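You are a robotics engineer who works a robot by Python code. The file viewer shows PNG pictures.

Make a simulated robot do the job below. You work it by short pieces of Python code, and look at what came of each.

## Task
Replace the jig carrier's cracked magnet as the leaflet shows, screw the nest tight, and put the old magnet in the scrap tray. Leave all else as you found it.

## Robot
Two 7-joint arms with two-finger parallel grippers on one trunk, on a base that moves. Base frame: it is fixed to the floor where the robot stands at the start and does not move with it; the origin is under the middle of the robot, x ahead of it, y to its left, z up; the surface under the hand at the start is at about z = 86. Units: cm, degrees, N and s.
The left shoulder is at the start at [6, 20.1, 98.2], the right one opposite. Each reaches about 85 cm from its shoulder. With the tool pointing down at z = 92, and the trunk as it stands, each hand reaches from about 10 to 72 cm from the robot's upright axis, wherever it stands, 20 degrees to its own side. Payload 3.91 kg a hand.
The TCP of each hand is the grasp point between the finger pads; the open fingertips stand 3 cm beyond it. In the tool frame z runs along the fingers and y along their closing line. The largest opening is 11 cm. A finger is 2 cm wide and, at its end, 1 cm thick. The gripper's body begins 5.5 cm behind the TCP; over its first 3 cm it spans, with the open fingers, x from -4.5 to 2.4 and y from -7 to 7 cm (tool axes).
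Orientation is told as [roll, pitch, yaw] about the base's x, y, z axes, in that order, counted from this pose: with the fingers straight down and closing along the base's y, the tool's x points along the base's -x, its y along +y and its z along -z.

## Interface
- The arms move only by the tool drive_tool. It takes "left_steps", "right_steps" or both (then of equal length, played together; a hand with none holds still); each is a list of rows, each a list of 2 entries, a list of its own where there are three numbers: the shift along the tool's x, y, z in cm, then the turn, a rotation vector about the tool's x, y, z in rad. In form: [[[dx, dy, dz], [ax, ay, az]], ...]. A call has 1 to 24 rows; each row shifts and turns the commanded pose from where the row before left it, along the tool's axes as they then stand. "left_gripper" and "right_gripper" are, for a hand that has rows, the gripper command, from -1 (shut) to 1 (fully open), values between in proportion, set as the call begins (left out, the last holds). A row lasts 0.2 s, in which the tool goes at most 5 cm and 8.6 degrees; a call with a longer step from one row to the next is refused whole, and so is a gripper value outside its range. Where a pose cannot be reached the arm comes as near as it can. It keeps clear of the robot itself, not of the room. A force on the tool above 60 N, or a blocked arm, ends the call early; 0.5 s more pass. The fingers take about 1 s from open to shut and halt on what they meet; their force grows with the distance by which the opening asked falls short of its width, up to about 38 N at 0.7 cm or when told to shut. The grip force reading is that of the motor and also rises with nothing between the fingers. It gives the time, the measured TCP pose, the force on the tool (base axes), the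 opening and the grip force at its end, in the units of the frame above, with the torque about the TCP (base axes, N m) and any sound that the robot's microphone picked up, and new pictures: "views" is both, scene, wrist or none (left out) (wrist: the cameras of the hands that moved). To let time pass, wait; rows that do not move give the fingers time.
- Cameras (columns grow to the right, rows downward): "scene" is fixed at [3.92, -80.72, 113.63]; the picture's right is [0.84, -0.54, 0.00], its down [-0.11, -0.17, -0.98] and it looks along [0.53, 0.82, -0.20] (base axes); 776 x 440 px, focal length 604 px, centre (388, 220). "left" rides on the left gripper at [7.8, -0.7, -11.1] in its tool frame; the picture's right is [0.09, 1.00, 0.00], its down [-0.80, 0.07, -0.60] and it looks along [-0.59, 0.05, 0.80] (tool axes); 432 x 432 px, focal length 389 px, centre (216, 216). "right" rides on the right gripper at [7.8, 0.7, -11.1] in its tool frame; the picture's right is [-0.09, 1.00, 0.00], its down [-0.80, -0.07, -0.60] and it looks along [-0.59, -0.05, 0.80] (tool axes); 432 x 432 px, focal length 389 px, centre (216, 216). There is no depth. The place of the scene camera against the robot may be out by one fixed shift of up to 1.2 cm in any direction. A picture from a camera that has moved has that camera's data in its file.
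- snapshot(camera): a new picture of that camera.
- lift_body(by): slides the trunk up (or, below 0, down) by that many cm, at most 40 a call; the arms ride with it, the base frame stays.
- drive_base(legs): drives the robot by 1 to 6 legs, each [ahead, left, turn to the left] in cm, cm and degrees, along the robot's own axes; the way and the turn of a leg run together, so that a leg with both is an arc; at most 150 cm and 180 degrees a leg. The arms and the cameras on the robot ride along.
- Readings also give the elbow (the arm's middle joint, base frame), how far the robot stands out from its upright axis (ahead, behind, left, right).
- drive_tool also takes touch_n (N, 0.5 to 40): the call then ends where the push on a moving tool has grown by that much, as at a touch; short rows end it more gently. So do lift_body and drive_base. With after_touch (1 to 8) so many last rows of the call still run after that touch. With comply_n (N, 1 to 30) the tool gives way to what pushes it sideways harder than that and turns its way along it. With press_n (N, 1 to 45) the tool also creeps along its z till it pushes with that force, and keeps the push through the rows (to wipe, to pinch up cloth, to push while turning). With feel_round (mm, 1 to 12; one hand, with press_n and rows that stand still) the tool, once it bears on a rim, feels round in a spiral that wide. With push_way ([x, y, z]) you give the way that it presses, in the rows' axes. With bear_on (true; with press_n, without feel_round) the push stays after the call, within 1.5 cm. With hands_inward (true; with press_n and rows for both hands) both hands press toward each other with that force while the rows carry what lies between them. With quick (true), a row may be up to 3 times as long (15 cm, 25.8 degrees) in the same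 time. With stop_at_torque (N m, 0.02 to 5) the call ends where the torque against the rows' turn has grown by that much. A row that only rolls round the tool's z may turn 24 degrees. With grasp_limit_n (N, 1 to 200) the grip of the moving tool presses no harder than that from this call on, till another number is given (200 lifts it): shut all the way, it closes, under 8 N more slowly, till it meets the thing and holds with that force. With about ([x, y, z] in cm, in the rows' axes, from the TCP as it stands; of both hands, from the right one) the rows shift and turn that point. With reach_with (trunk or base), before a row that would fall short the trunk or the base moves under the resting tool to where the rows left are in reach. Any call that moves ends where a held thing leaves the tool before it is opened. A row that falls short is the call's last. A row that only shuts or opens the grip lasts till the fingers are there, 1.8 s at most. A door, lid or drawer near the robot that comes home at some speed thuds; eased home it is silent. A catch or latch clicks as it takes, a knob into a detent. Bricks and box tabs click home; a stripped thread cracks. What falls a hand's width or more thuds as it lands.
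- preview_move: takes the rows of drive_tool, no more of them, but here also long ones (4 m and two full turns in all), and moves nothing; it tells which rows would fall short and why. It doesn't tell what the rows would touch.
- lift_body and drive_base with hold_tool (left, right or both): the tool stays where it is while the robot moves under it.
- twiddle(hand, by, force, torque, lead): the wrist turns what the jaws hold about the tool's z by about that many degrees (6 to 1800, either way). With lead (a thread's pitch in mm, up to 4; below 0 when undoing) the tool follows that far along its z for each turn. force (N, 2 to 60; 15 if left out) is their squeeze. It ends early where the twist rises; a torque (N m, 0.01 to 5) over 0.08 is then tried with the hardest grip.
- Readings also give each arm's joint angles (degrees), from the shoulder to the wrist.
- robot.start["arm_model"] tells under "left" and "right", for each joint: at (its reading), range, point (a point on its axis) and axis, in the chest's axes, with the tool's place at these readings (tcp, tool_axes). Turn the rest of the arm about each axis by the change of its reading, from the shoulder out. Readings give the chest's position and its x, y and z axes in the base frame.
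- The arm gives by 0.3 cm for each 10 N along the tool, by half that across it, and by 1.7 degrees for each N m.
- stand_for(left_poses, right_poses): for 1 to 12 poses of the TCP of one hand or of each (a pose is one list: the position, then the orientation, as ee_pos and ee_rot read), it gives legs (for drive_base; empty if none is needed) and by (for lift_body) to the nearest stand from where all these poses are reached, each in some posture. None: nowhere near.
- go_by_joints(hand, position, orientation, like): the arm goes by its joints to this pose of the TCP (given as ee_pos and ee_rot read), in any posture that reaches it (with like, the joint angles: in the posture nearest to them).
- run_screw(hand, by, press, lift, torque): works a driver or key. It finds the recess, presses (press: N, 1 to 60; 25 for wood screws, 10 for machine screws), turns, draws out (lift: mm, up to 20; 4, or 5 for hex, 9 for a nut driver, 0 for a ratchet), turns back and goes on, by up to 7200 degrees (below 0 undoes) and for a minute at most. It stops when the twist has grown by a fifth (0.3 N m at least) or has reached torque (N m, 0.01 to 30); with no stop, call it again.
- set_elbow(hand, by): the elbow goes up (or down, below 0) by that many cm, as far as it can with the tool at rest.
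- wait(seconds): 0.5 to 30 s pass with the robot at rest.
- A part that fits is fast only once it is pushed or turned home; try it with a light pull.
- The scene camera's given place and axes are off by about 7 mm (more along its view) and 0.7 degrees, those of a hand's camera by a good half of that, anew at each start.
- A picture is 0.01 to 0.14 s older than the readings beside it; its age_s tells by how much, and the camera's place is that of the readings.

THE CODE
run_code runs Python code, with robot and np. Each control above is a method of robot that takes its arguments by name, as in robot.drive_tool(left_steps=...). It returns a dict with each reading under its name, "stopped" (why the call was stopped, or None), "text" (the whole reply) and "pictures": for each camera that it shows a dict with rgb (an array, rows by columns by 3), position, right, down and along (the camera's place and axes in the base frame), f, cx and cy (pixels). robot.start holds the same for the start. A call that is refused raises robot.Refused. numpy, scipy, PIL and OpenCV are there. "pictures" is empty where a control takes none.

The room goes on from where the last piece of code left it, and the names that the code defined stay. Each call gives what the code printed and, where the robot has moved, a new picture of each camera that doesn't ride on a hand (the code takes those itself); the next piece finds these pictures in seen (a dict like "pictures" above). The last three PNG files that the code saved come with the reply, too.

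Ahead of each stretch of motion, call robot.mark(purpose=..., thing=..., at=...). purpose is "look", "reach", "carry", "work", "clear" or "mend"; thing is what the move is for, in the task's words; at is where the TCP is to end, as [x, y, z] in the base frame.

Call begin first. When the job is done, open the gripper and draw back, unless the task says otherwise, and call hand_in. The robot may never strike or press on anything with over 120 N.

Request:
begin()

```text
The code runs in /workdir/runs/start0.
t: 0.0
left_ee_pos: [44.52, -0.42, 109.2]
left_ee_rot: [0.0, 0.1, 0.0]
left_force: [-0.3, -0.3, 0.1]
left_torque: [0.03, -0.03, 0.01]
left_finger_gap: 11.0
left_grip_force: 0.0
left_joint angles: [-40.7, 32.6, -4.4, 68.3, -13.6, 91.4, 37.9]
left_elbow: [19.81, 18.97, 128.67]
right_ee_pos: [38.1, -42.33, 105.26]
right_ee_rot: [0.1, 0.1, 0.0]
right_force: [-0.3, -0.1, 0.2]
right_torque: [0.03, -0.01, 0.02]
right_finger_gap: 11.0
right_grip_force: 0.2
right_joint angles: [19.9, 4.4, 0.6, 85.8, -19.0, 83.3, -18.2]
right_elbow: [8.5, -32.47, 129.54]
trunk travel left (down, up): [-42.6, 16.4]
robot x, y, heading: [-0.05, -0.18, -0.1]
stands out: [49.8, 28.7, 29.8, 49.3]
chest position: [0.16, -0.1, 98.19]
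chest axes: [[1.0, 0.0, -0.0015], [0.0, 1.0, 0.001], [0.0015, -0.001, 1.0]]
at 0 s; pictures: scene
```

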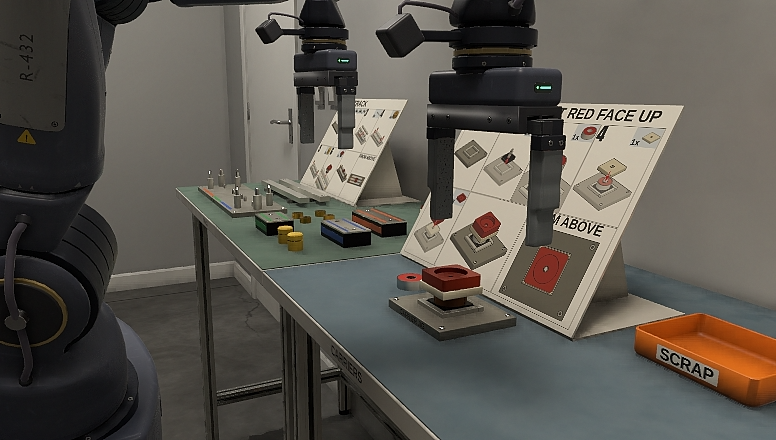

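```python
from PIL import Image
import json
def save(p,name,s=1):
    im=Image.fromarray(p['rgb'])
    if s!=1: im=im.resize((int(im.width*s),int(im.height*s)),Image.LANCZOS)
    im.save(name)
print(robot.start.keys())
P={}
for c in ['scene','left','right']:
    r=robot.snapshot(camera=c)
    p=r['pictures'][c]; P[c]=p
    print(c,{k:v for k,v in p.items() if k!='rgb'})
    save(p,c+'.png',2)
print(robot.start['arm_model'])
```

```text
dict_keys(['stopped', 'text', 't', 'left_ee_pos', 'left_ee_rot', 'left_force', 'left_torque', 'left_finger_gap', 'left_grip_force', 'left_joint angles', 'left_elbow', 'right_ee_pos', 'right_ee_rot', 'right_force', 'right_torque', 'right_finger_gap', 'right_grip_force', 'right_joint angles', 'right_elbow', 'trunk travel left (down, up)', 'robot x, y, heading', 'stands out', 'chest position', 'chest axes', 'pictures', 'arm_model'])
scene {'position': array([  3.92, -80.72, 113.63]), 'right': array([ 0.8402, -0.5423,  0.    ]), 'down': array([-0.1101, -0.1706, -0.9792]), 'along': array([ 0.531 ,  0.8227, -0.2031]), 'f': 604.4, 'cx': 388.0, 'cy': 220.0, 'age_s': 0.032}
left {'position': array([ 36.81,  -1.28, 120.37]), 'right': array([-8.760e-02,  9.961e-01,  2.000e-04]), 'down': array([0.8021, 0.0704, 0.5929]), 'along': array([ 0.5906,  0.0521, -0.8052]), 'f': 388.9, 'cx': 216.0, 'cy': 216.0, 'age_s': 0.026}
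right {'position': array([ 30.11, -41.65, 116.4 ]), 'right': array([0.088 , 0.9961, 0.0023]), 'down': array([ 0.8013, -0.0721,  0.5939]), 'along': array([ 0.5917, -0.0503, -0.8046]), 'f': 388.9, 'cx': 216.0, 'cy': 216.0, 'age_s': 0.055}
{'left': {'at': [-40.74, 32.58, -4.36, 68.28, -13.61, 91.43, 37.93], 'range': [[-129.0, 129.0], [-84.0, 118.0], [-147.0, 147.0], [2.0, 152.0], [-164.0, 164.0], [-115.0, 115.0], [-172.0, 172.0]], 'point': [[5.87, 14.7, -15.1], [5.85, 20.24, 0.01], [9.97, 19.83, 9.27], [19.59, 18.88, 30.86], [27.47, 12.74, 31.13], [44.2, -0.29, 31.71], [44.21, -0.3, 24.71]], 'axis': [[-0.0014, 0.3438, 0.9391], [0.653, 0.7115, -0.2595], [-0.4066, 0.0402, -0.9127], [0.6025, 0.7628, -0.2347], [-0.7886, 0.6144, -0.0272], [0.6146, 0.7888, 0.0005], [-0.0021, 0.001, 1.0]], 'slides': [False, False, False, False, False, False, False], 'tcp': [44.24, -0.31, 11.21], 'tool_axes': [[-1.0, -0.0001, -0.0021], [-0.0001, 1.0, -0.001], [0.0021, -0.001, -1.0]]}, 'right': {'at': [19.92, 4.4, 0.56, 85.79, -19.04, 83.27, -18.2], 'range': [[-129.0, 129.0], [-84.0, 118.0], [-147.0, 147.0], [2.0, 152.0], [-164.0, 164.0], [-115.0, 115.0], [-172.0, 172.0]], 'point': [[5.87, -14.54, -15.07], [5.85, -20.05, 0.05], [6.57, -23.75, 9.46], [8.24, -32.4, 31.42], [17.66, -35.5, 30.27], [37.68, -42.09, 27.83], [37.7, -42.09, 20.83]], 'axis': [[0.0014, 0.342, -0.9397], [0.3403, 0.8835, 0.322], [0.0707, -0.3655, 0.9281], [0.331, 0.8863, 0.3239], [0.9436, -0.3104, -0.1151], [0.3125, 0.9499, -0.0001], [0.002, -0.0008, -1.0]], 'slides': [False, False, False, False, False, False, False], 'tcp': [37.72, -42.1, 7.33], 'tool_axes': [[-1.0, 0.0001, -0.002], [0.0001, 1.0, -0.0008], [0.002, -0.0008, -1.0]]}}
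at 0 s; pictures: scene.png, left.png, right.png
```

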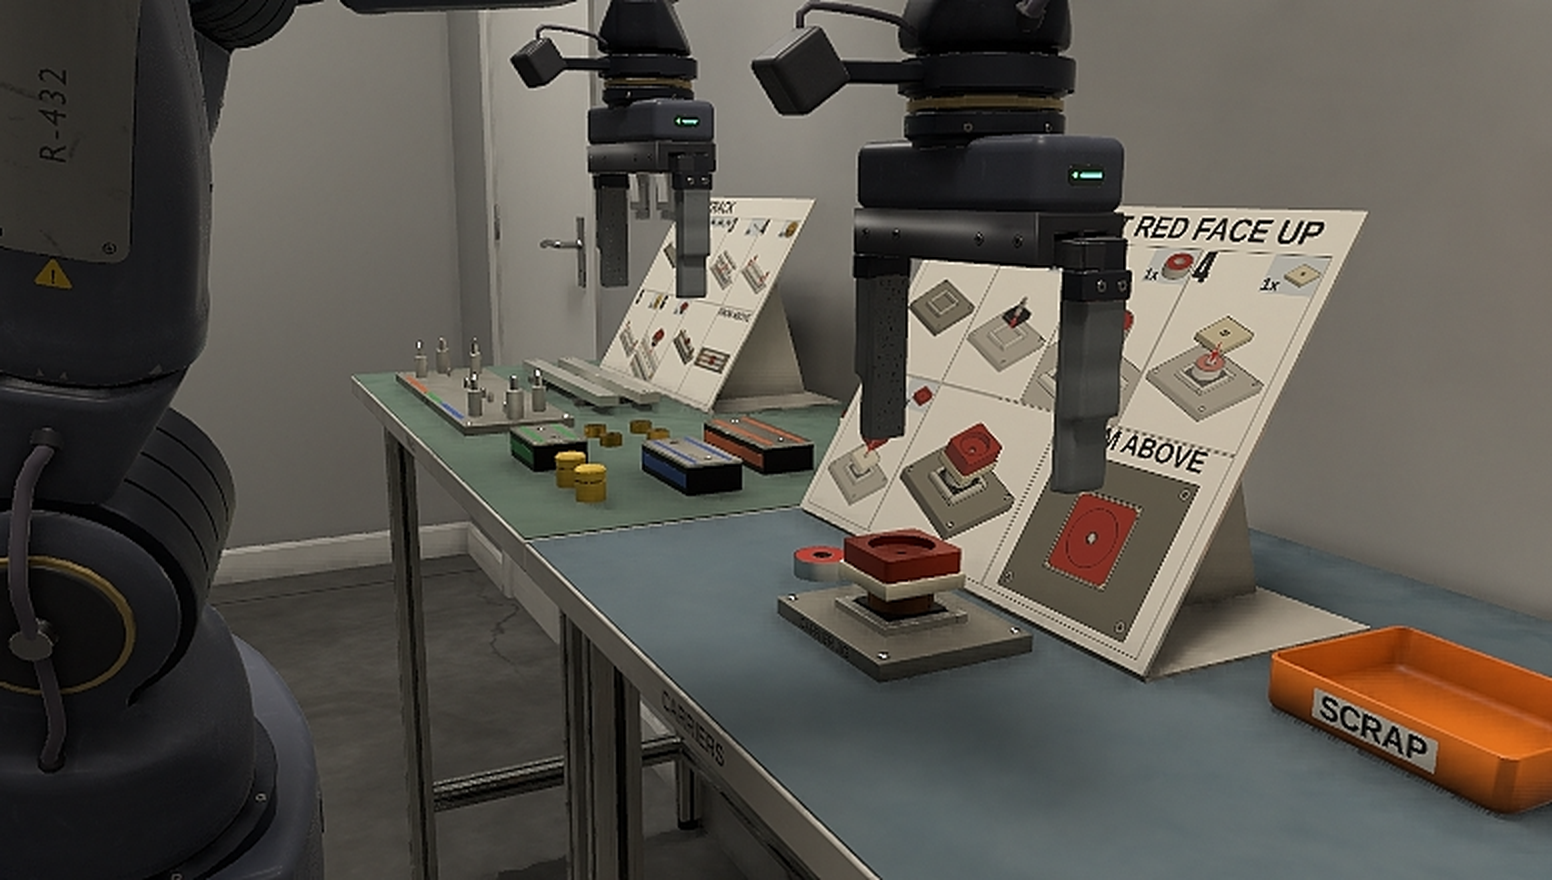

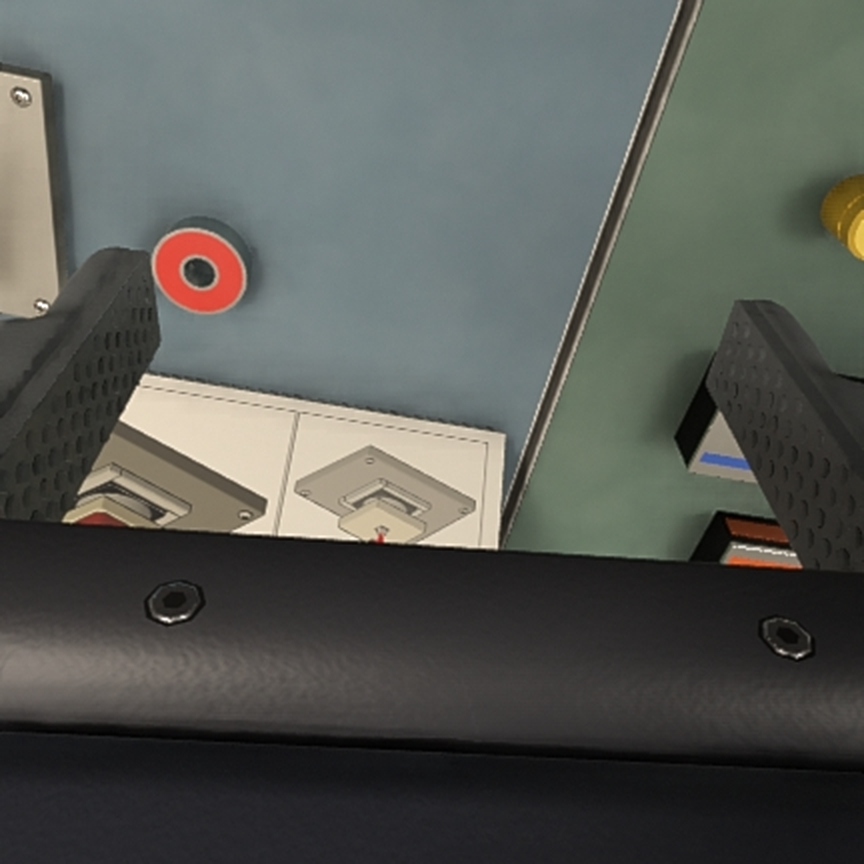

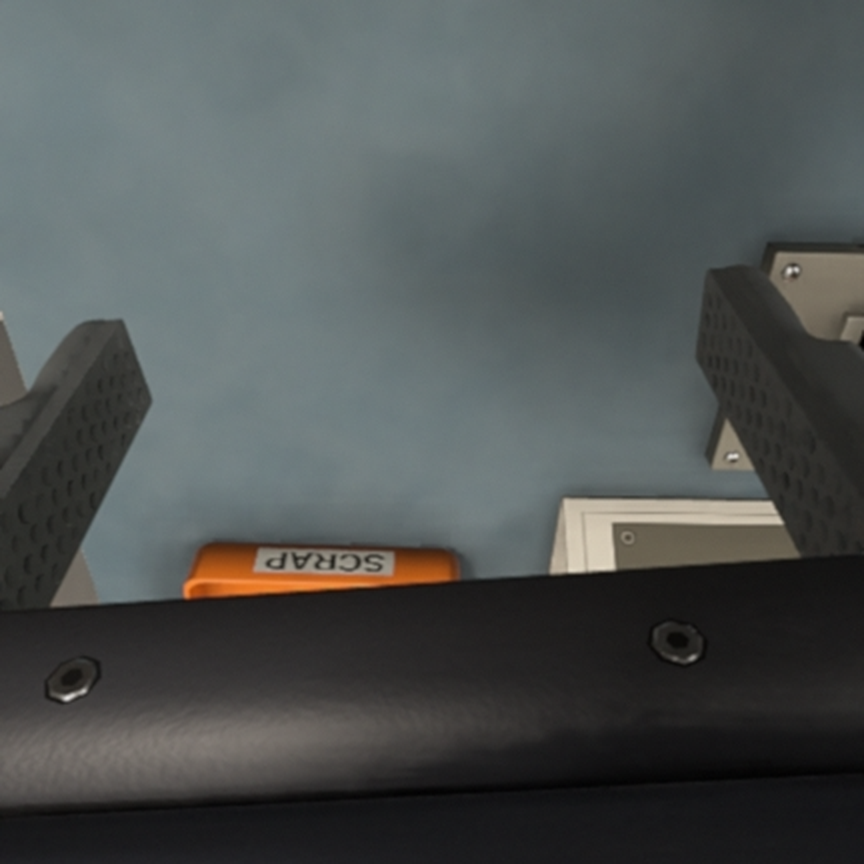

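```python
def avg(cam,n=6):
    ps=[robot.snapshot(camera=cam)['pictures'][cam] for i in range(n)]
    p=dict(ps[-1]); p['rgb']=np.clip(np.mean([q['rgb'].astype(float) for q in ps],0),0,255).astype(np.uint8); return p
def crop(p,box,name,s=5):
    im=Image.fromarray(p['rgb']).crop(box); im=im.resize((im.width*s,im.height*s),Image.BICUBIC); im.save(name)
S0=avg('scene',8)
crop(S0,(390,90,700,345),'a.png',5)
crop(S0,(380,245,530,350),'b.png',9)
def ray(p,u,v):
    d=np.array(p['along'])+np.array(p['right'])*(u-p['cx'])/p['f']+np.array(p['down'])*(v-p['cy'])/p['f']; return d/np.linalg.norm(d)
def onz(p,u,v,z):
    d=ray(p,u,v); o=np.array(p['position']); return o+d*(z-o[2])/d[2]
def proj(p,X):
    d=np.array(X)-p['position']; z=d@p['along']; return np.array([p['cx']+p['f']*(d@p['right'])/z,p['cy']+p['f']*(d@p['down'])/z])
def tri(obs):
    A=np.zeros((3,3));b=np.zeros(3)
    for p,u,v in obs:
        d=ray(p,u,v);M=np.eye(3)-np.outer(d,d);A+=M;b+=M@np.array(p['position'])
    X=np.linalg.solve(A,b); return X,[np.round(proj(p,X)-[u,v],1) for p,u,v in obs]
print(tri([(P['scene'],410,277.3),(P['left'],100,135.5)]))
print(tri([(P['scene'],442,328),(P['right'],396,135.5)]))
print(tri([(P['scene'],507,315.5),(P['right'],366,228.5)]))
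print(tri([(P['scene'],396.5,298.5),(P['left'],10.5,48)]))
```

```text
(array([ 52.97715844, -10.58588105,  87.22672845]), [array([-0.4,  0.3]), array([-0.3,  0.7])])
(array([ 45.09190603, -28.21437678,  86.96458376]), [array([-1.5,  0.2]), array([-1.4,  1.9])])
(array([ 54.67418466, -29.17783604,  86.85704484]), [array([-0.3,  0.1]), array([-0.2,  0.3])])
(array([ 46.07311395, -17.19000218,  87.12303173]), [array([-1.2,  0.6]), array([-0.8,  2.1])])
at 0 s; pictures: a.png, b.png
```

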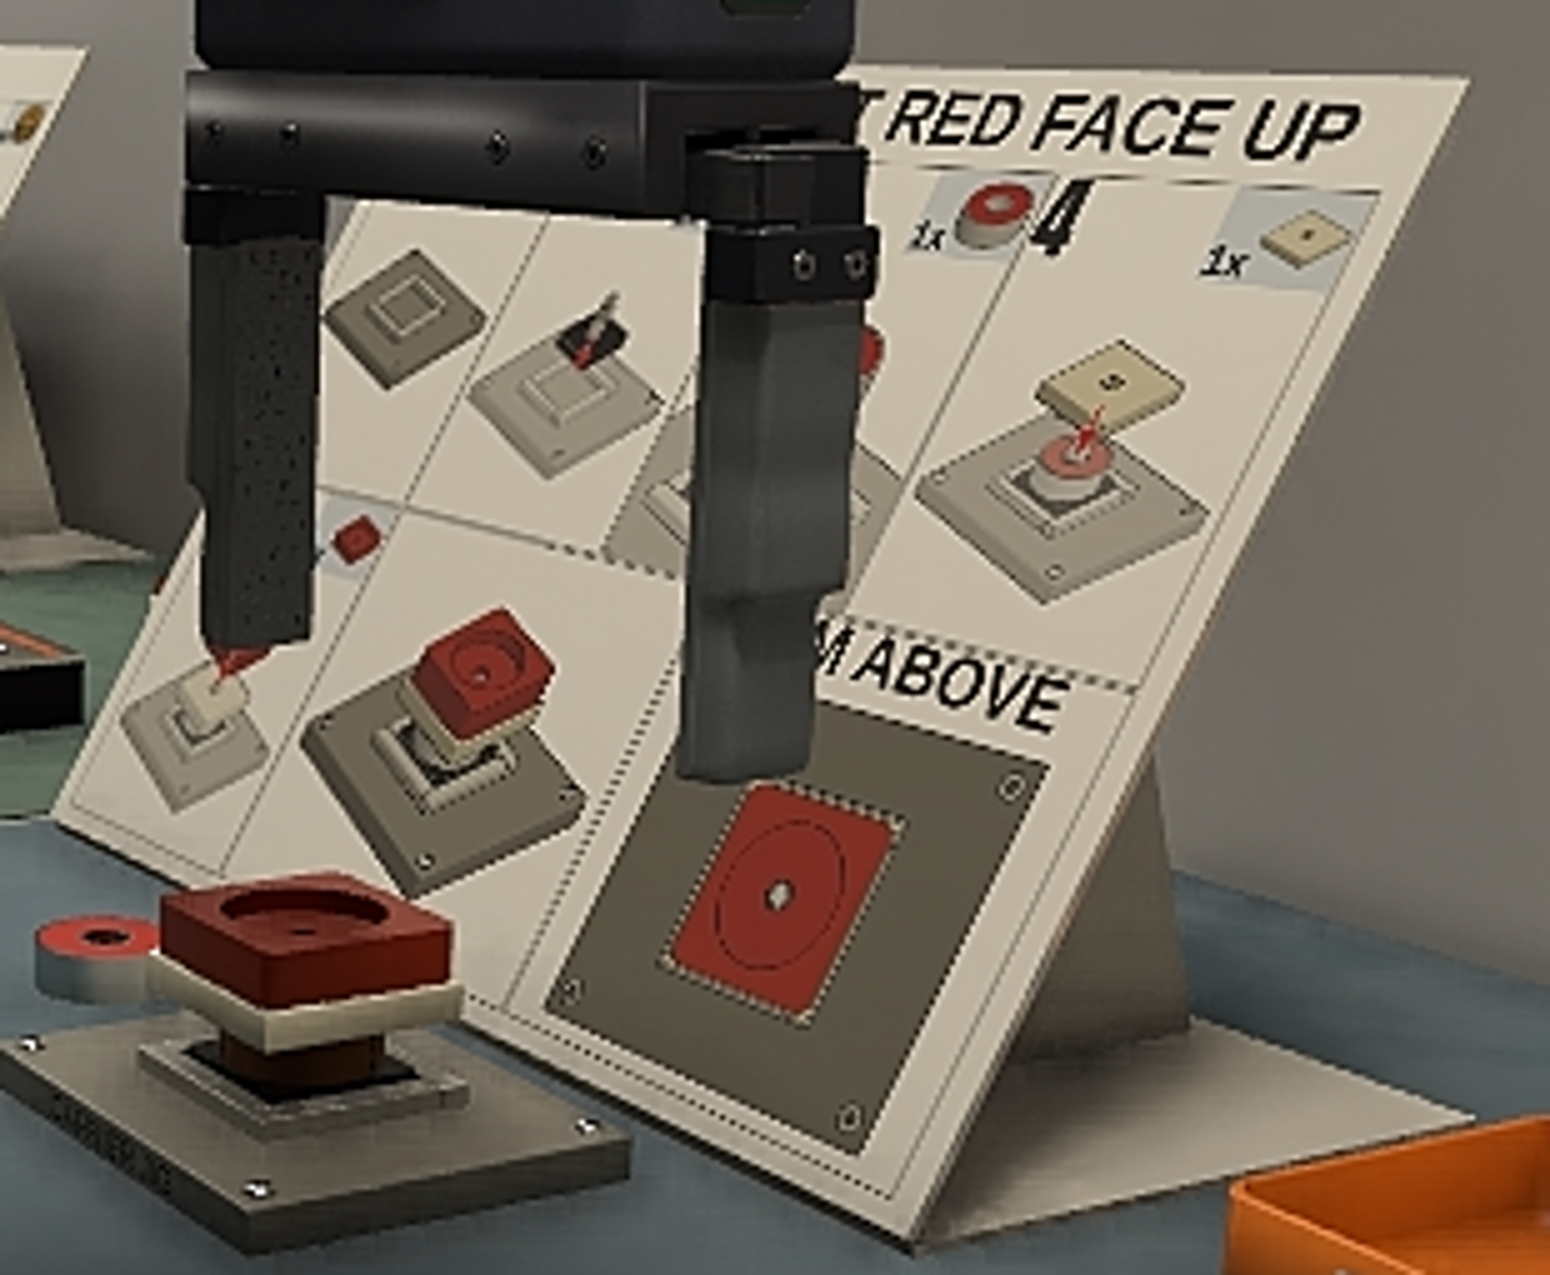

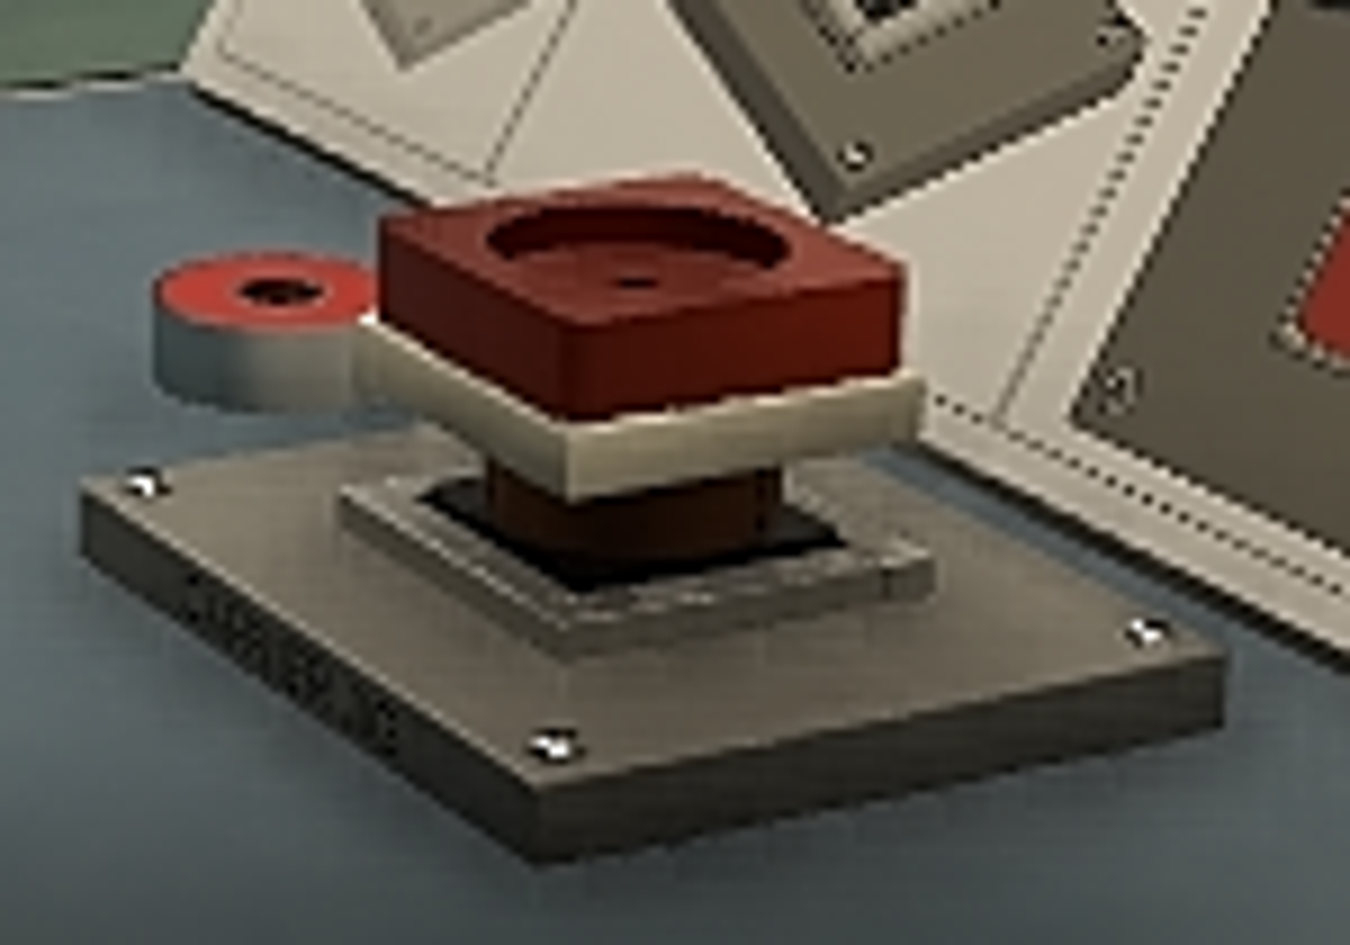

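```python
from scipy.spatial.transform import Rotation as Rot
R0=np.diag([-1.,1,-1])
def Rof(rpy): return Rot.from_euler('xyz',rpy,degrees=True).as_matrix()@R0
st=robot.start
L0=avg('left');Rr0=avg('right')
for h,p in (('left',L0),('right',Rr0)):
    R=Rof(st[h+'_ee_rot']);t=np.array(st[h+'_ee_pos'])
    for y in (-5.5,5.5):
        for x in (1,-1):
            X=t+R@np.array([x,y,3]); print(h,x,y,proj(p,X).round(1),proj(S0,X).round(1))
print('leaflet',onz(L0,252,216.5,85.8),onz(Rr0,282,249,85.8),onz(S0,573,339.5,85.8),onz(S0,400.5,254,85.8))
d=ray(S0,684,105);o=S0['position']
for y in (-35,-36,-37,-38): print(o+d*(y-o[1])/d[1])
def b(u,v): return (380+u/9,245+v/9)
for z in (90.5,91,91.5):
    c=[onz(S0,*b(*q),z) for q in [(380,217),(575,325),(908,265),(695,172)]]
    print(z,np.round(c,2).tolist(),np.mean(c,0),[round(np.linalg.norm(c[i]-c[i-1]),2) for i in range(4)])
print('tray',[onz(S0,u,v,88.8).round(1) for u,v in [(636,327),(703,313),(757,382)]],onz(Rr0,97,275,85.8),onz(Rr0,228,275,85.8))
crop(L0,(0,100,130,200),'a.png',9);crop(L0,(320,130,432,230),'b.png',9)
```

```text
left 1 -5.5 [ 82.  129.9] [335.5 149.2]
left -1 -5.5 [ 87.5 174.3] [348.1 148.6]
left 1 5.5 [358.3 152.2] [301.9 143.9]
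left -1 5.5 [344.3 193.6] [313.7 143.4]
right 1 -5.5 [ 79.2 158. ] [517.1 244.1]
right -1 -5.5 [ 92.7 198.6] [535.3 240.9]
right 1 5.5 [353.3 135.9] [431.9 219.8]
right -1 5.5 [347.6 179.5] [448.9 217.5]
leaflet [61.88692858  4.92553114 85.8       ] [ 57.49556229 -37.07796763  85.8       ] [ 57.68577213 -37.01623809  85.8       ] [62.36263903  5.71650003 85.8       ]
[ 78.6316991  -35.         112.32826245]
[ 76.99758495 -36.         112.3567344 ]
[ 75.3634708  -37.         112.38520635]
[ 73.72935664 -38.         112.4136783 ]
90.5 [[50.53, -17.05, 90.5], [49.67, -22.89, 90.5], [55.55, -23.23, 90.5], [56.08, -17.7, 90.5]] [ 52.95791085 -20.2172591   90.5       ] [np.float64(5.59), np.float64(5.91), np.float64(5.89), np.float64(5.57)]
91 [[49.52, -18.42, 91.0], [48.68, -24.14, 91.0], [54.43, -24.48, 91.0], [54.95, -19.06, 91.0]] [ 51.8978609  -21.52514368  91.        ] [np.float64(5.47), np.float64(5.78), np.float64(5.76), np.float64(5.45)]
91.5 [[48.52, -19.8, 91.5], [47.69, -25.39, 91.5], [53.32, -25.72, 91.5], [53.83, -20.42, 91.5]] [ 50.83781094 -22.83302827  91.5       ] [np.float64(5.35), np.float64(5.65), np.float64(5.63), np.float64(5.32)]
tray [array([ 60.4, -43.1,  88.8]), array([ 70.7, -44.7,  88.8]), array([ 58. , -56.9,  88.8])] [ 59.47499752 -57.31087295  85.8       ] [ 60.77647629 -42.9564602   85.8       ]
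at 0 s; pictures: a.png, b.png
```

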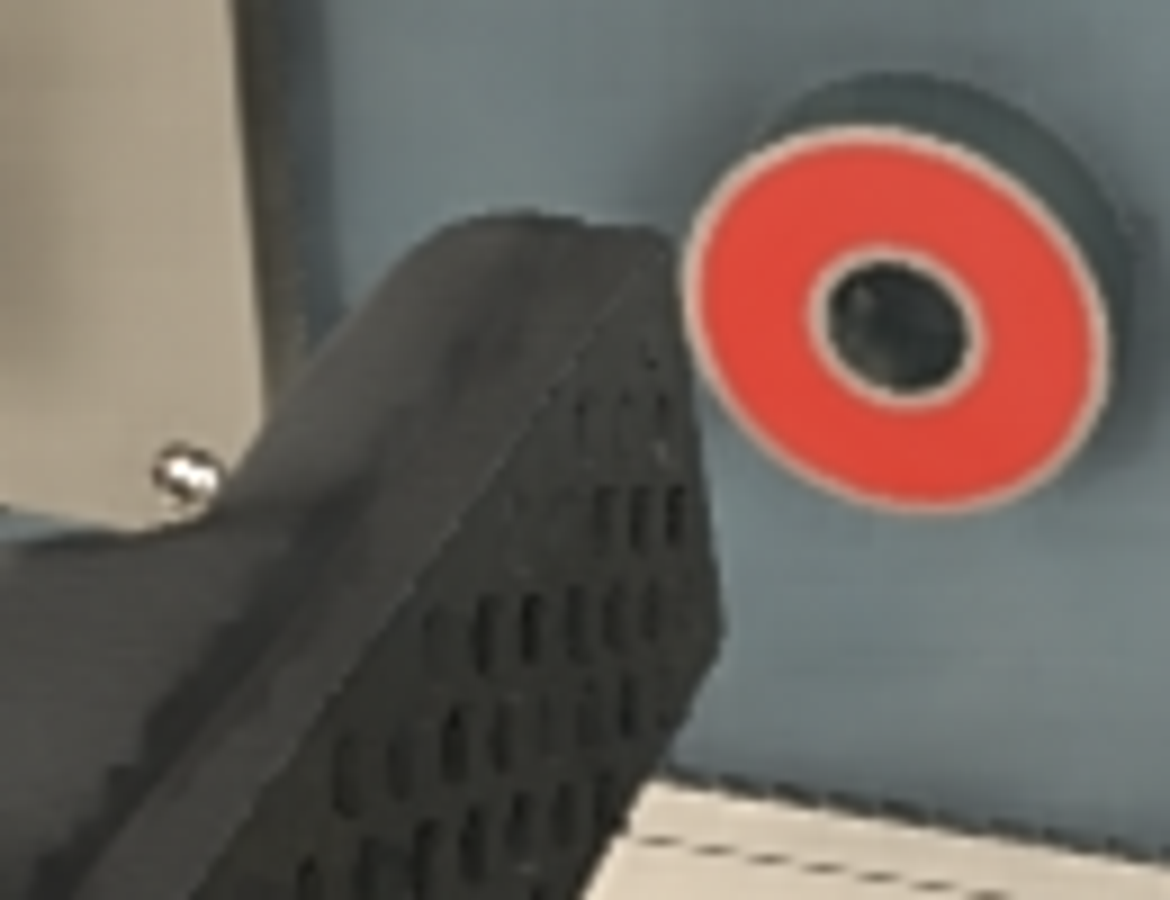

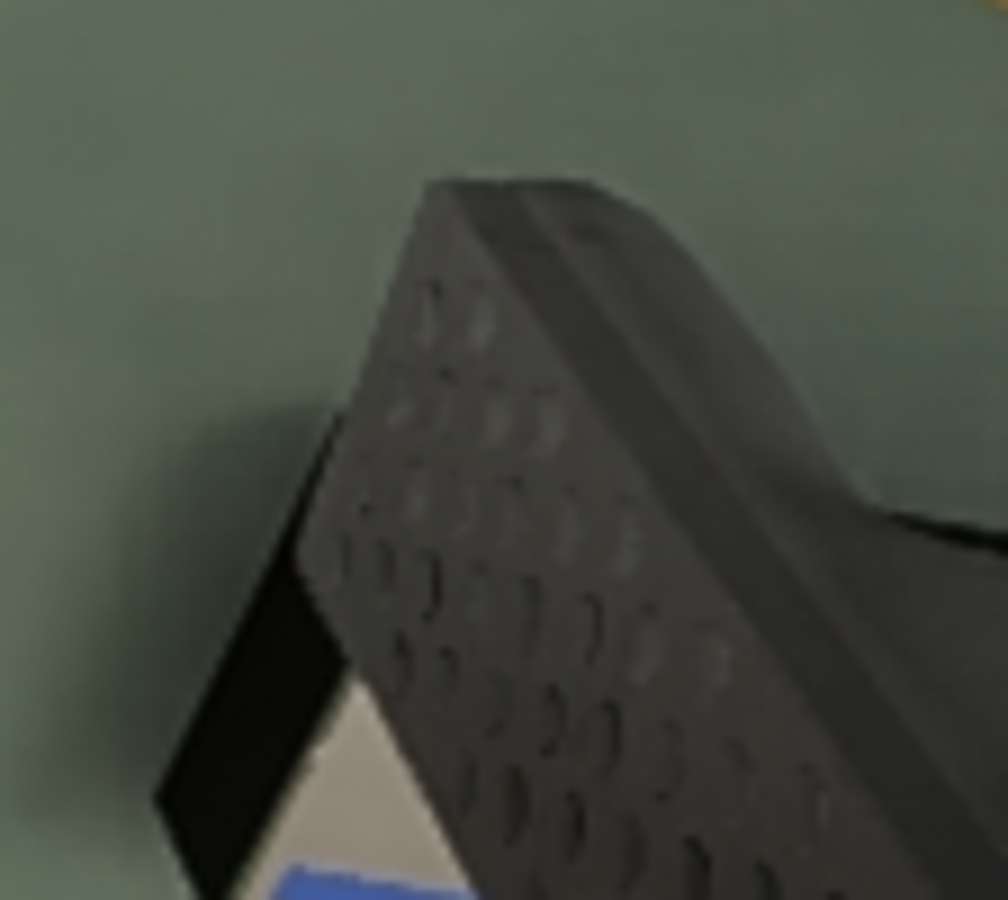

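```python
from scipy.interpolate import CubicSpline
last=dict(robot.start)
def pose(h): return np.array(last[h+'_ee_pos'],float),Rof(last[h+'_ee_rot'])
def G(w): return float(np.clip(w/5.5-1,-1,1))
def rows_from(p,R,poses):
    out=[]
    for q,Q in poses:
        out.append([(R.T@(q-p)).tolist(),Rot.from_matrix(R.T@Q).as_rotvec().tolist()]);p,R=q,Q
    return out
def line(h,q,yaw,n,y0=None,ease=True):
    p,R=pose(h); r=np.array(last[h+'_ee_rot'],float)
    ref=yaw if y0 is None else y0
    r[2]+=360*round((ref-r[2])/360)
    ps=[]
    for i in range(1,n+1):
        s=i/n
        if ease: s=0.5*s+0.5*(3*s*s-2*s**3)
        ps.append((p+(np.array(q)-p)*s,Rof(r+(np.array([0,0,yaw])-r)*s)))
    return rows_from(p,R,ps)
def rep(r,h):
    print('t',r['t'],'stop',r['stopped'],h,*[(k,r[h+'_'+k]) for k in ['ee_pos','ee_rot','force','torque','finger_gap','grip_force','joint angles']])
def do(h,rows,grip=None,v=True,**k):
    global last
    a={h+'_steps':rows}
    if grip is not None:a[h+'_gripper']=grip
    r=robot.drive_tool(**a,**k); last={**last,**r}
    if v: rep(r,h)
    return r
Z=[[0,0,0],[0,0,0]]
views=[]
def shot(h,name=None,s=2):
    p=avg(h,5); p['hand']=h; p['tp'],p['tR']=pose(h); p['gap']=last[h+'_finger_gap']; views.append(p)
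    if name: save(p,name,s)
    return p
for h,p in (('left',L0),('right',Rr0)):
    p['hand']=h;p['tp'],p['tR']=pose(h);p['gap']=11
print(robot.preview_move(left_steps=line('left',[50.5,-23.2,98.5],-185.5,20,y0=0)+[[[0,0,5],[0,0,0]]]+[[[0,0,0],[0,0,-np.pi/2]]]*3)['text'])
```

```text
left hand would fall short: row 20 (row 20: joint 4 at its end (1 is at the shoulder); short by 0.5 cm and 3.0 degrees; another posture of the arm reaches the last pose; with reach_with the robot looks for a place from which the rows are in reach)
at 0 s; pictures: scene
```

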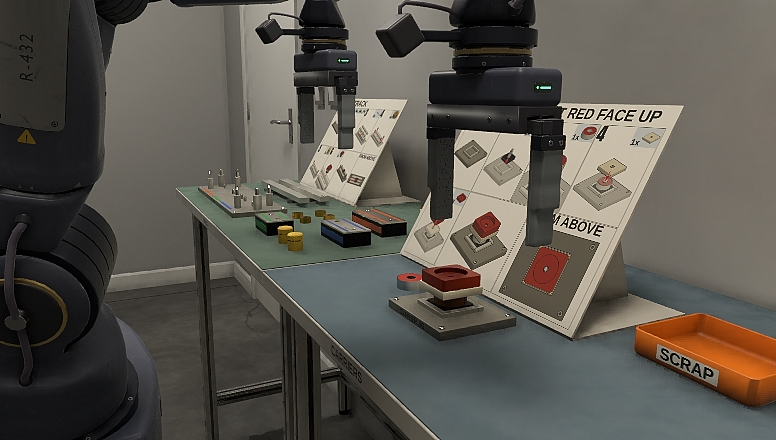

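```python
H='right'
t=robot.preview_move(right_steps=line(H,[50.5,-23.2,98.5],-95.5,16,y0=0)+[[[0,0,5],[0,0,0]]]+[[[0,0,0],[0,0,-np.pi/2]]]*3)['text'];print(t)
robot.mark(purpose='reach',thing='nest',at=[50.5,-23.2,98.5])
do(H,line(H,[47.5,-26.5,103],-50,9,y0=0),grip=G(9.5))
V1=shot(H,'a.png');S1=avg('scene');S1['tp'],S1['tR']=pose(H)
do(H,line(H,[50.5,-23.2,98.5],-95.5,8))
V2=shot(H,'b.png');S2=avg('scene');S2['tp'],S2['tR']=pose(H)
crop(S2,(390,90,700,345),'c.png',4)
```

```text
every row is in reach
t 3.0 stop None right ('ee_pos', [47.23, -26.54, 103.24]) ('ee_rot', [0.1, 0.2, -49.8]) ('force', [0.1, -0.2, -0.1]) ('torque', [-0.04, 0.03, 0.0]) ('finger_gap', 9.51) ('grip_force', 0.0) ('joint angles', [-0.1, 18.0, 5.0, 83.0, -21.7, 81.4, 58.4])
t 5.0 stop None right ('ee_pos', [50.57, -23.14, 98.43]) ('ee_rot', [-0.2, -0.3, -96.0]) ('force', [-0.5, -0.3, -0.4]) ('torque', [-0.01, -0.02, -0.01]) ('finger_gap', 9.51) ('grip_force', 0.0) ('joint angles', [-7.8, 26.5, -2.9, 81.8, -19.7, 74.7, 106.9])
at 5 s; pictures: scene, a.png, b.png, c.png
```

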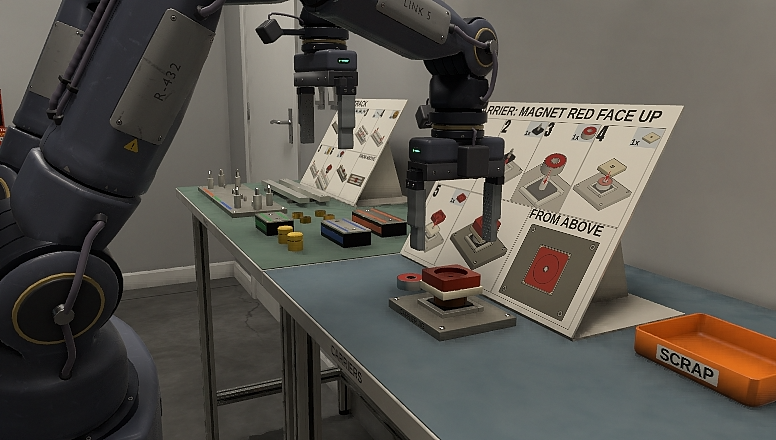

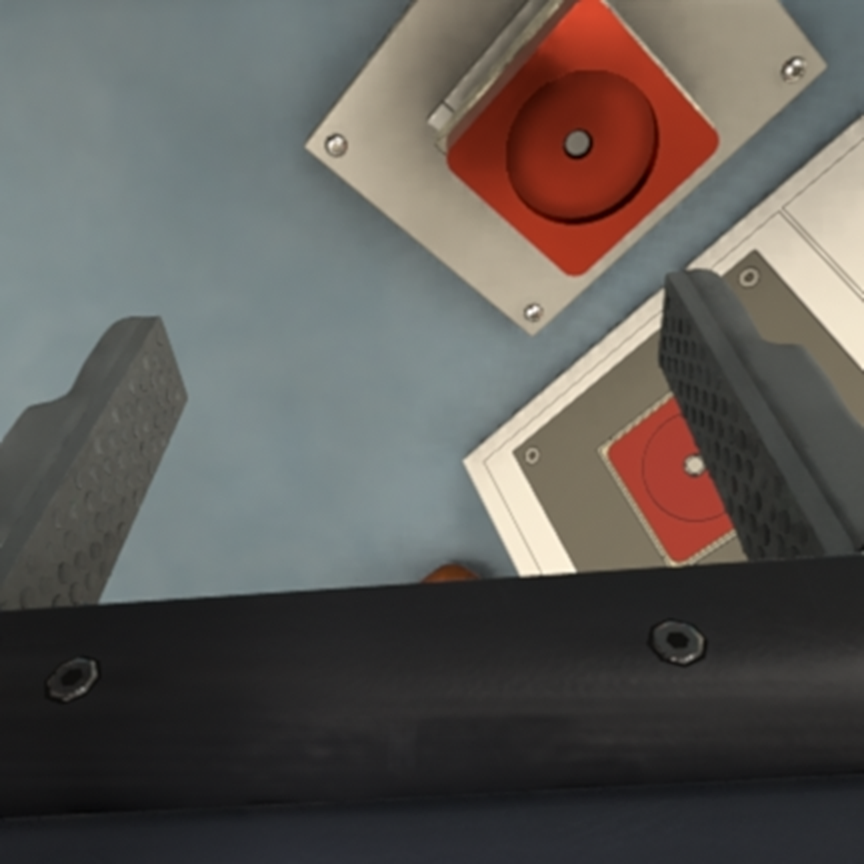

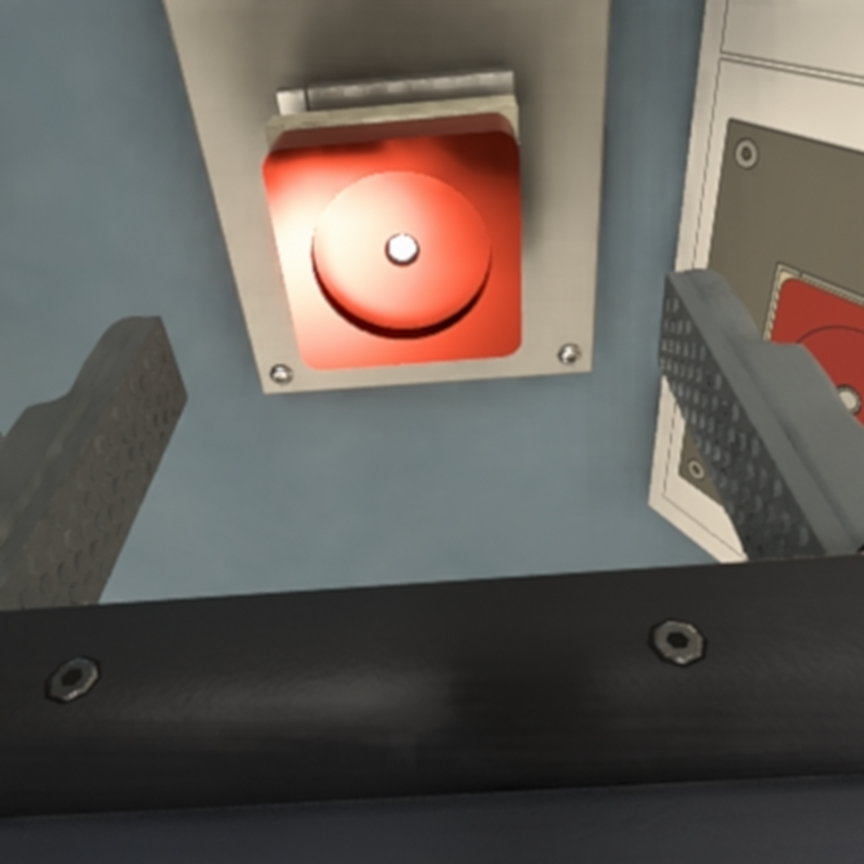

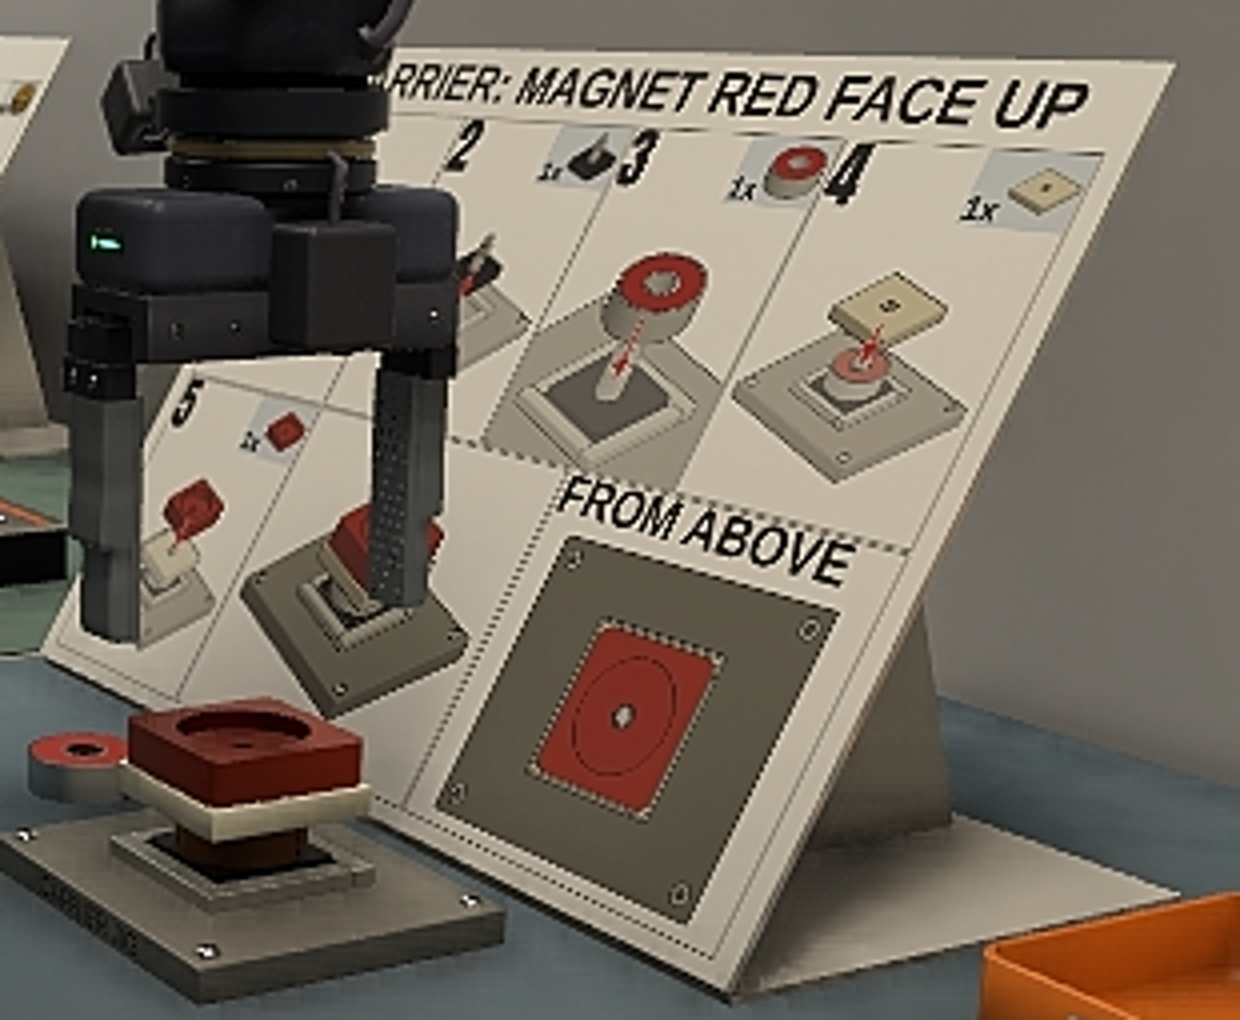

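```python
from scipy.optimize import least_squares
for s in (S0,S1,S2): s['hand']='scene'
def h2(u,v): return (u/2,v/2)
OBS={
'A':[(Rr0,*h2(792,271)),(V1,*h2(335.5,144.5)),(V2,*h2(281,373.5)),(S0,*b(553,745))],
'B':[(Rr0,*h2(732,457)),(V1,*h2(532.5,312)),(V2,*h2(569,354)),(S0,*b(1148,631))],
'C':[(V1,*h2(793.5,68.5)),(L0,186/9,100+475/9)],
'D':[(L0,*h2(21,96)),(S0,*b(145,484))],
'lc':[(Rr0,*h2(564,498)),(V1,*h2(464,461)),(V2,*h2(649,503)),(S0,390+912/5,90+1240/5)],
'l1':[(Rr0,*h2(628,537.5)),(V1,*h2(532,455.5)),(V2,*h2(696,469)),(S0,390+849/5,90+1117/5)],
'l2':[(V1,*h2(749,277)),(V2,*h2(746,153.5)),(S0,390+572/5,90+990/5)],
'stud':[(V1,*h2(577,143)),(V2,*h2(402,247))],
'cA':[(V1,*h2(305,147)),(V2,*h2(265,393)),(S0,*b(538,788))],
'cB':[(V1,*h2(532,335)),(V2,*h2(591,372)),(Rr0,*h2(713,469)),(S0,*b(1226,652))],
'mag':[(L0,897/9,100+322/9),(S0,*b(280,290))],
'll':[(L0,252,216.5),(S0,*b(183,78))],
}
FING=[(V2,(1,-1),h2(160,317)),(V2,(-1,-1),h2(187,398)),(V2,(1,1),h2(667,273)),(V2,(-1,1),h2(659,360)),
(Rr0,(1,-1),h2(122,320)),(Rr0,(-1,-1),h2(152,401)),(Rr0,(1,1),h2(708,269)),(Rr0,(-1,1),h2(696,356)),
(L0,(1,-1),(74.7,125.8)),(L0,(-1,-1),(80.2,171.5)),(L0,(1,1),(367.5,150)),(L0,(-1,1),(352.8,192))]
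CAL={k:np.zeros(6) for k in ('left','right','scene')}
def cor(p,c=None):
    c=CAL[p['hand']] if c is None else c
    M=np.array([p['right'],p['down'],p['along']]).T
    M2=M@Rot.from_rotvec(c[3:]).as_matrix()
    return {**p,'position':p['position']+M@c[:3],'right':M2[:,0],'down':M2[:,1],'along':M2[:,2]}
def BA():
    names=list(OBS);X0=[tri(OBS[n])[0] for n in names]
    def f(x):
        C={'left':x[0:6],'right':x[6:12],'scene':x[12:18]};tip,hw=x[18:20];r=[]
        for i,n in enumerate(names):
            for p,u,v in OBS[n]: r+=list((proj(cor(p,C[p['hand']]),x[20+3*i:23+3*i])-[u,v])/0.6)
        for p,(sx,sy),uv in FING:
            X=p['tp']+p['tR']@np.array([sx*hw,sy*p['gap']/2,tip]); r+=list((proj(cor(p,C[p['hand']]),X)-uv)/1.0)
        for k,(a,bb) in {'left':(.3,.35),'right':(.3,.35),'scene':(.7,.6)}.items(): r+=list(C[k][:3]/a)+list(np.degrees(C[k][3:])/bb)
        r+=[(tip-2.8)/.5,(hw-1)/.1]
        return np.array(r)
    s=least_squares(f,np.r_[np.zeros(18),3,1,np.ravel(X0)],loss='soft_l1');x=s.x
    sd=np.sqrt(np.diag(np.linalg.inv(s.jac.T@s.jac)))
    for i,k in enumerate(('left','right','scene')): CAL[k]=x[6*i:6*i+6];print(k,CAL[k][:3].round(2),np.degrees(CAL[k][3:]).round(2))
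    print('tip',x[18:20].round(2),sd[18:20].round(2),'rms',np.sqrt(np.mean(s.fun**2)),np.abs(s.fun).max())
    PT={n:x[20+3*i:23+3*i] for i,n in enumerate(names)}
    for i,n in enumerate(names):print(n,PT[n].round(2),sd[20+3*i:23+3*i].round(2))
    return PT
PT=BA()
print('mid',(PT['A']+PT['C'])/2,(PT['B']+PT['D'])/2,np.degrees(np.arctan2(*(PT['cB']-PT['cA'])[[1,0]])))
crop(V2,(110,20,290,200),'a.png',6);crop(V1,(200,0,380,150),'b.png',6);crop(S2,(395,200,525,320),'c.png',9)
```

```text
left [-0.04  0.39  0.35] [-0.01  0.03 -0.  ]
right [0.37 0.47 0.38] [ 0.71 -0.08  0.3 ]
scene [-0.22  0.22  0.5 ] [0.6  0.02 0.27]
tip [2.3  0.94] [0.36 0.01] rms 0.6450113824092681 2.0405948451866722
A [ 44.87 -28.18  87.66] [0.05 0.05 0.38]
B [ 54.18 -29.29  87.63] [0.04 0.05 0.39]
C [ 55.61 -17.9   87.66] [0.15 0.05 0.47]
D [ 46.25 -16.74  87.74] [0.08 0.13 0.41]
lc [ 56.68 -37.04  86.77] [0.06 0.07 0.39]
l1 [ 57.94 -34.11  88.58] [0.04 0.06 0.39]
l2 [ 59.15 -23.48  88.78] [0.05 0.05 0.41]
stud [ 50.21 -23.06  91.74] [0.04 0.04 0.38]
cA [ 44.08 -28.89  87.52] [0.06 0.06 0.37]
cB [ 54.83 -30.12  87.56] [0.04 0.05 0.39]
mag [ 53.1  -10.34  87.97] [0.11 0.12 0.44]
ll [61.39  4.7  87.18] [0.26 0.17 0.56]
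mid [ 50.23963865 -23.04337647  87.6590849 ] [ 50.21596425 -23.01400173  87.68704758] -6.534625814911789
at 5 s; pictures: a.png, b.png, c.png
```

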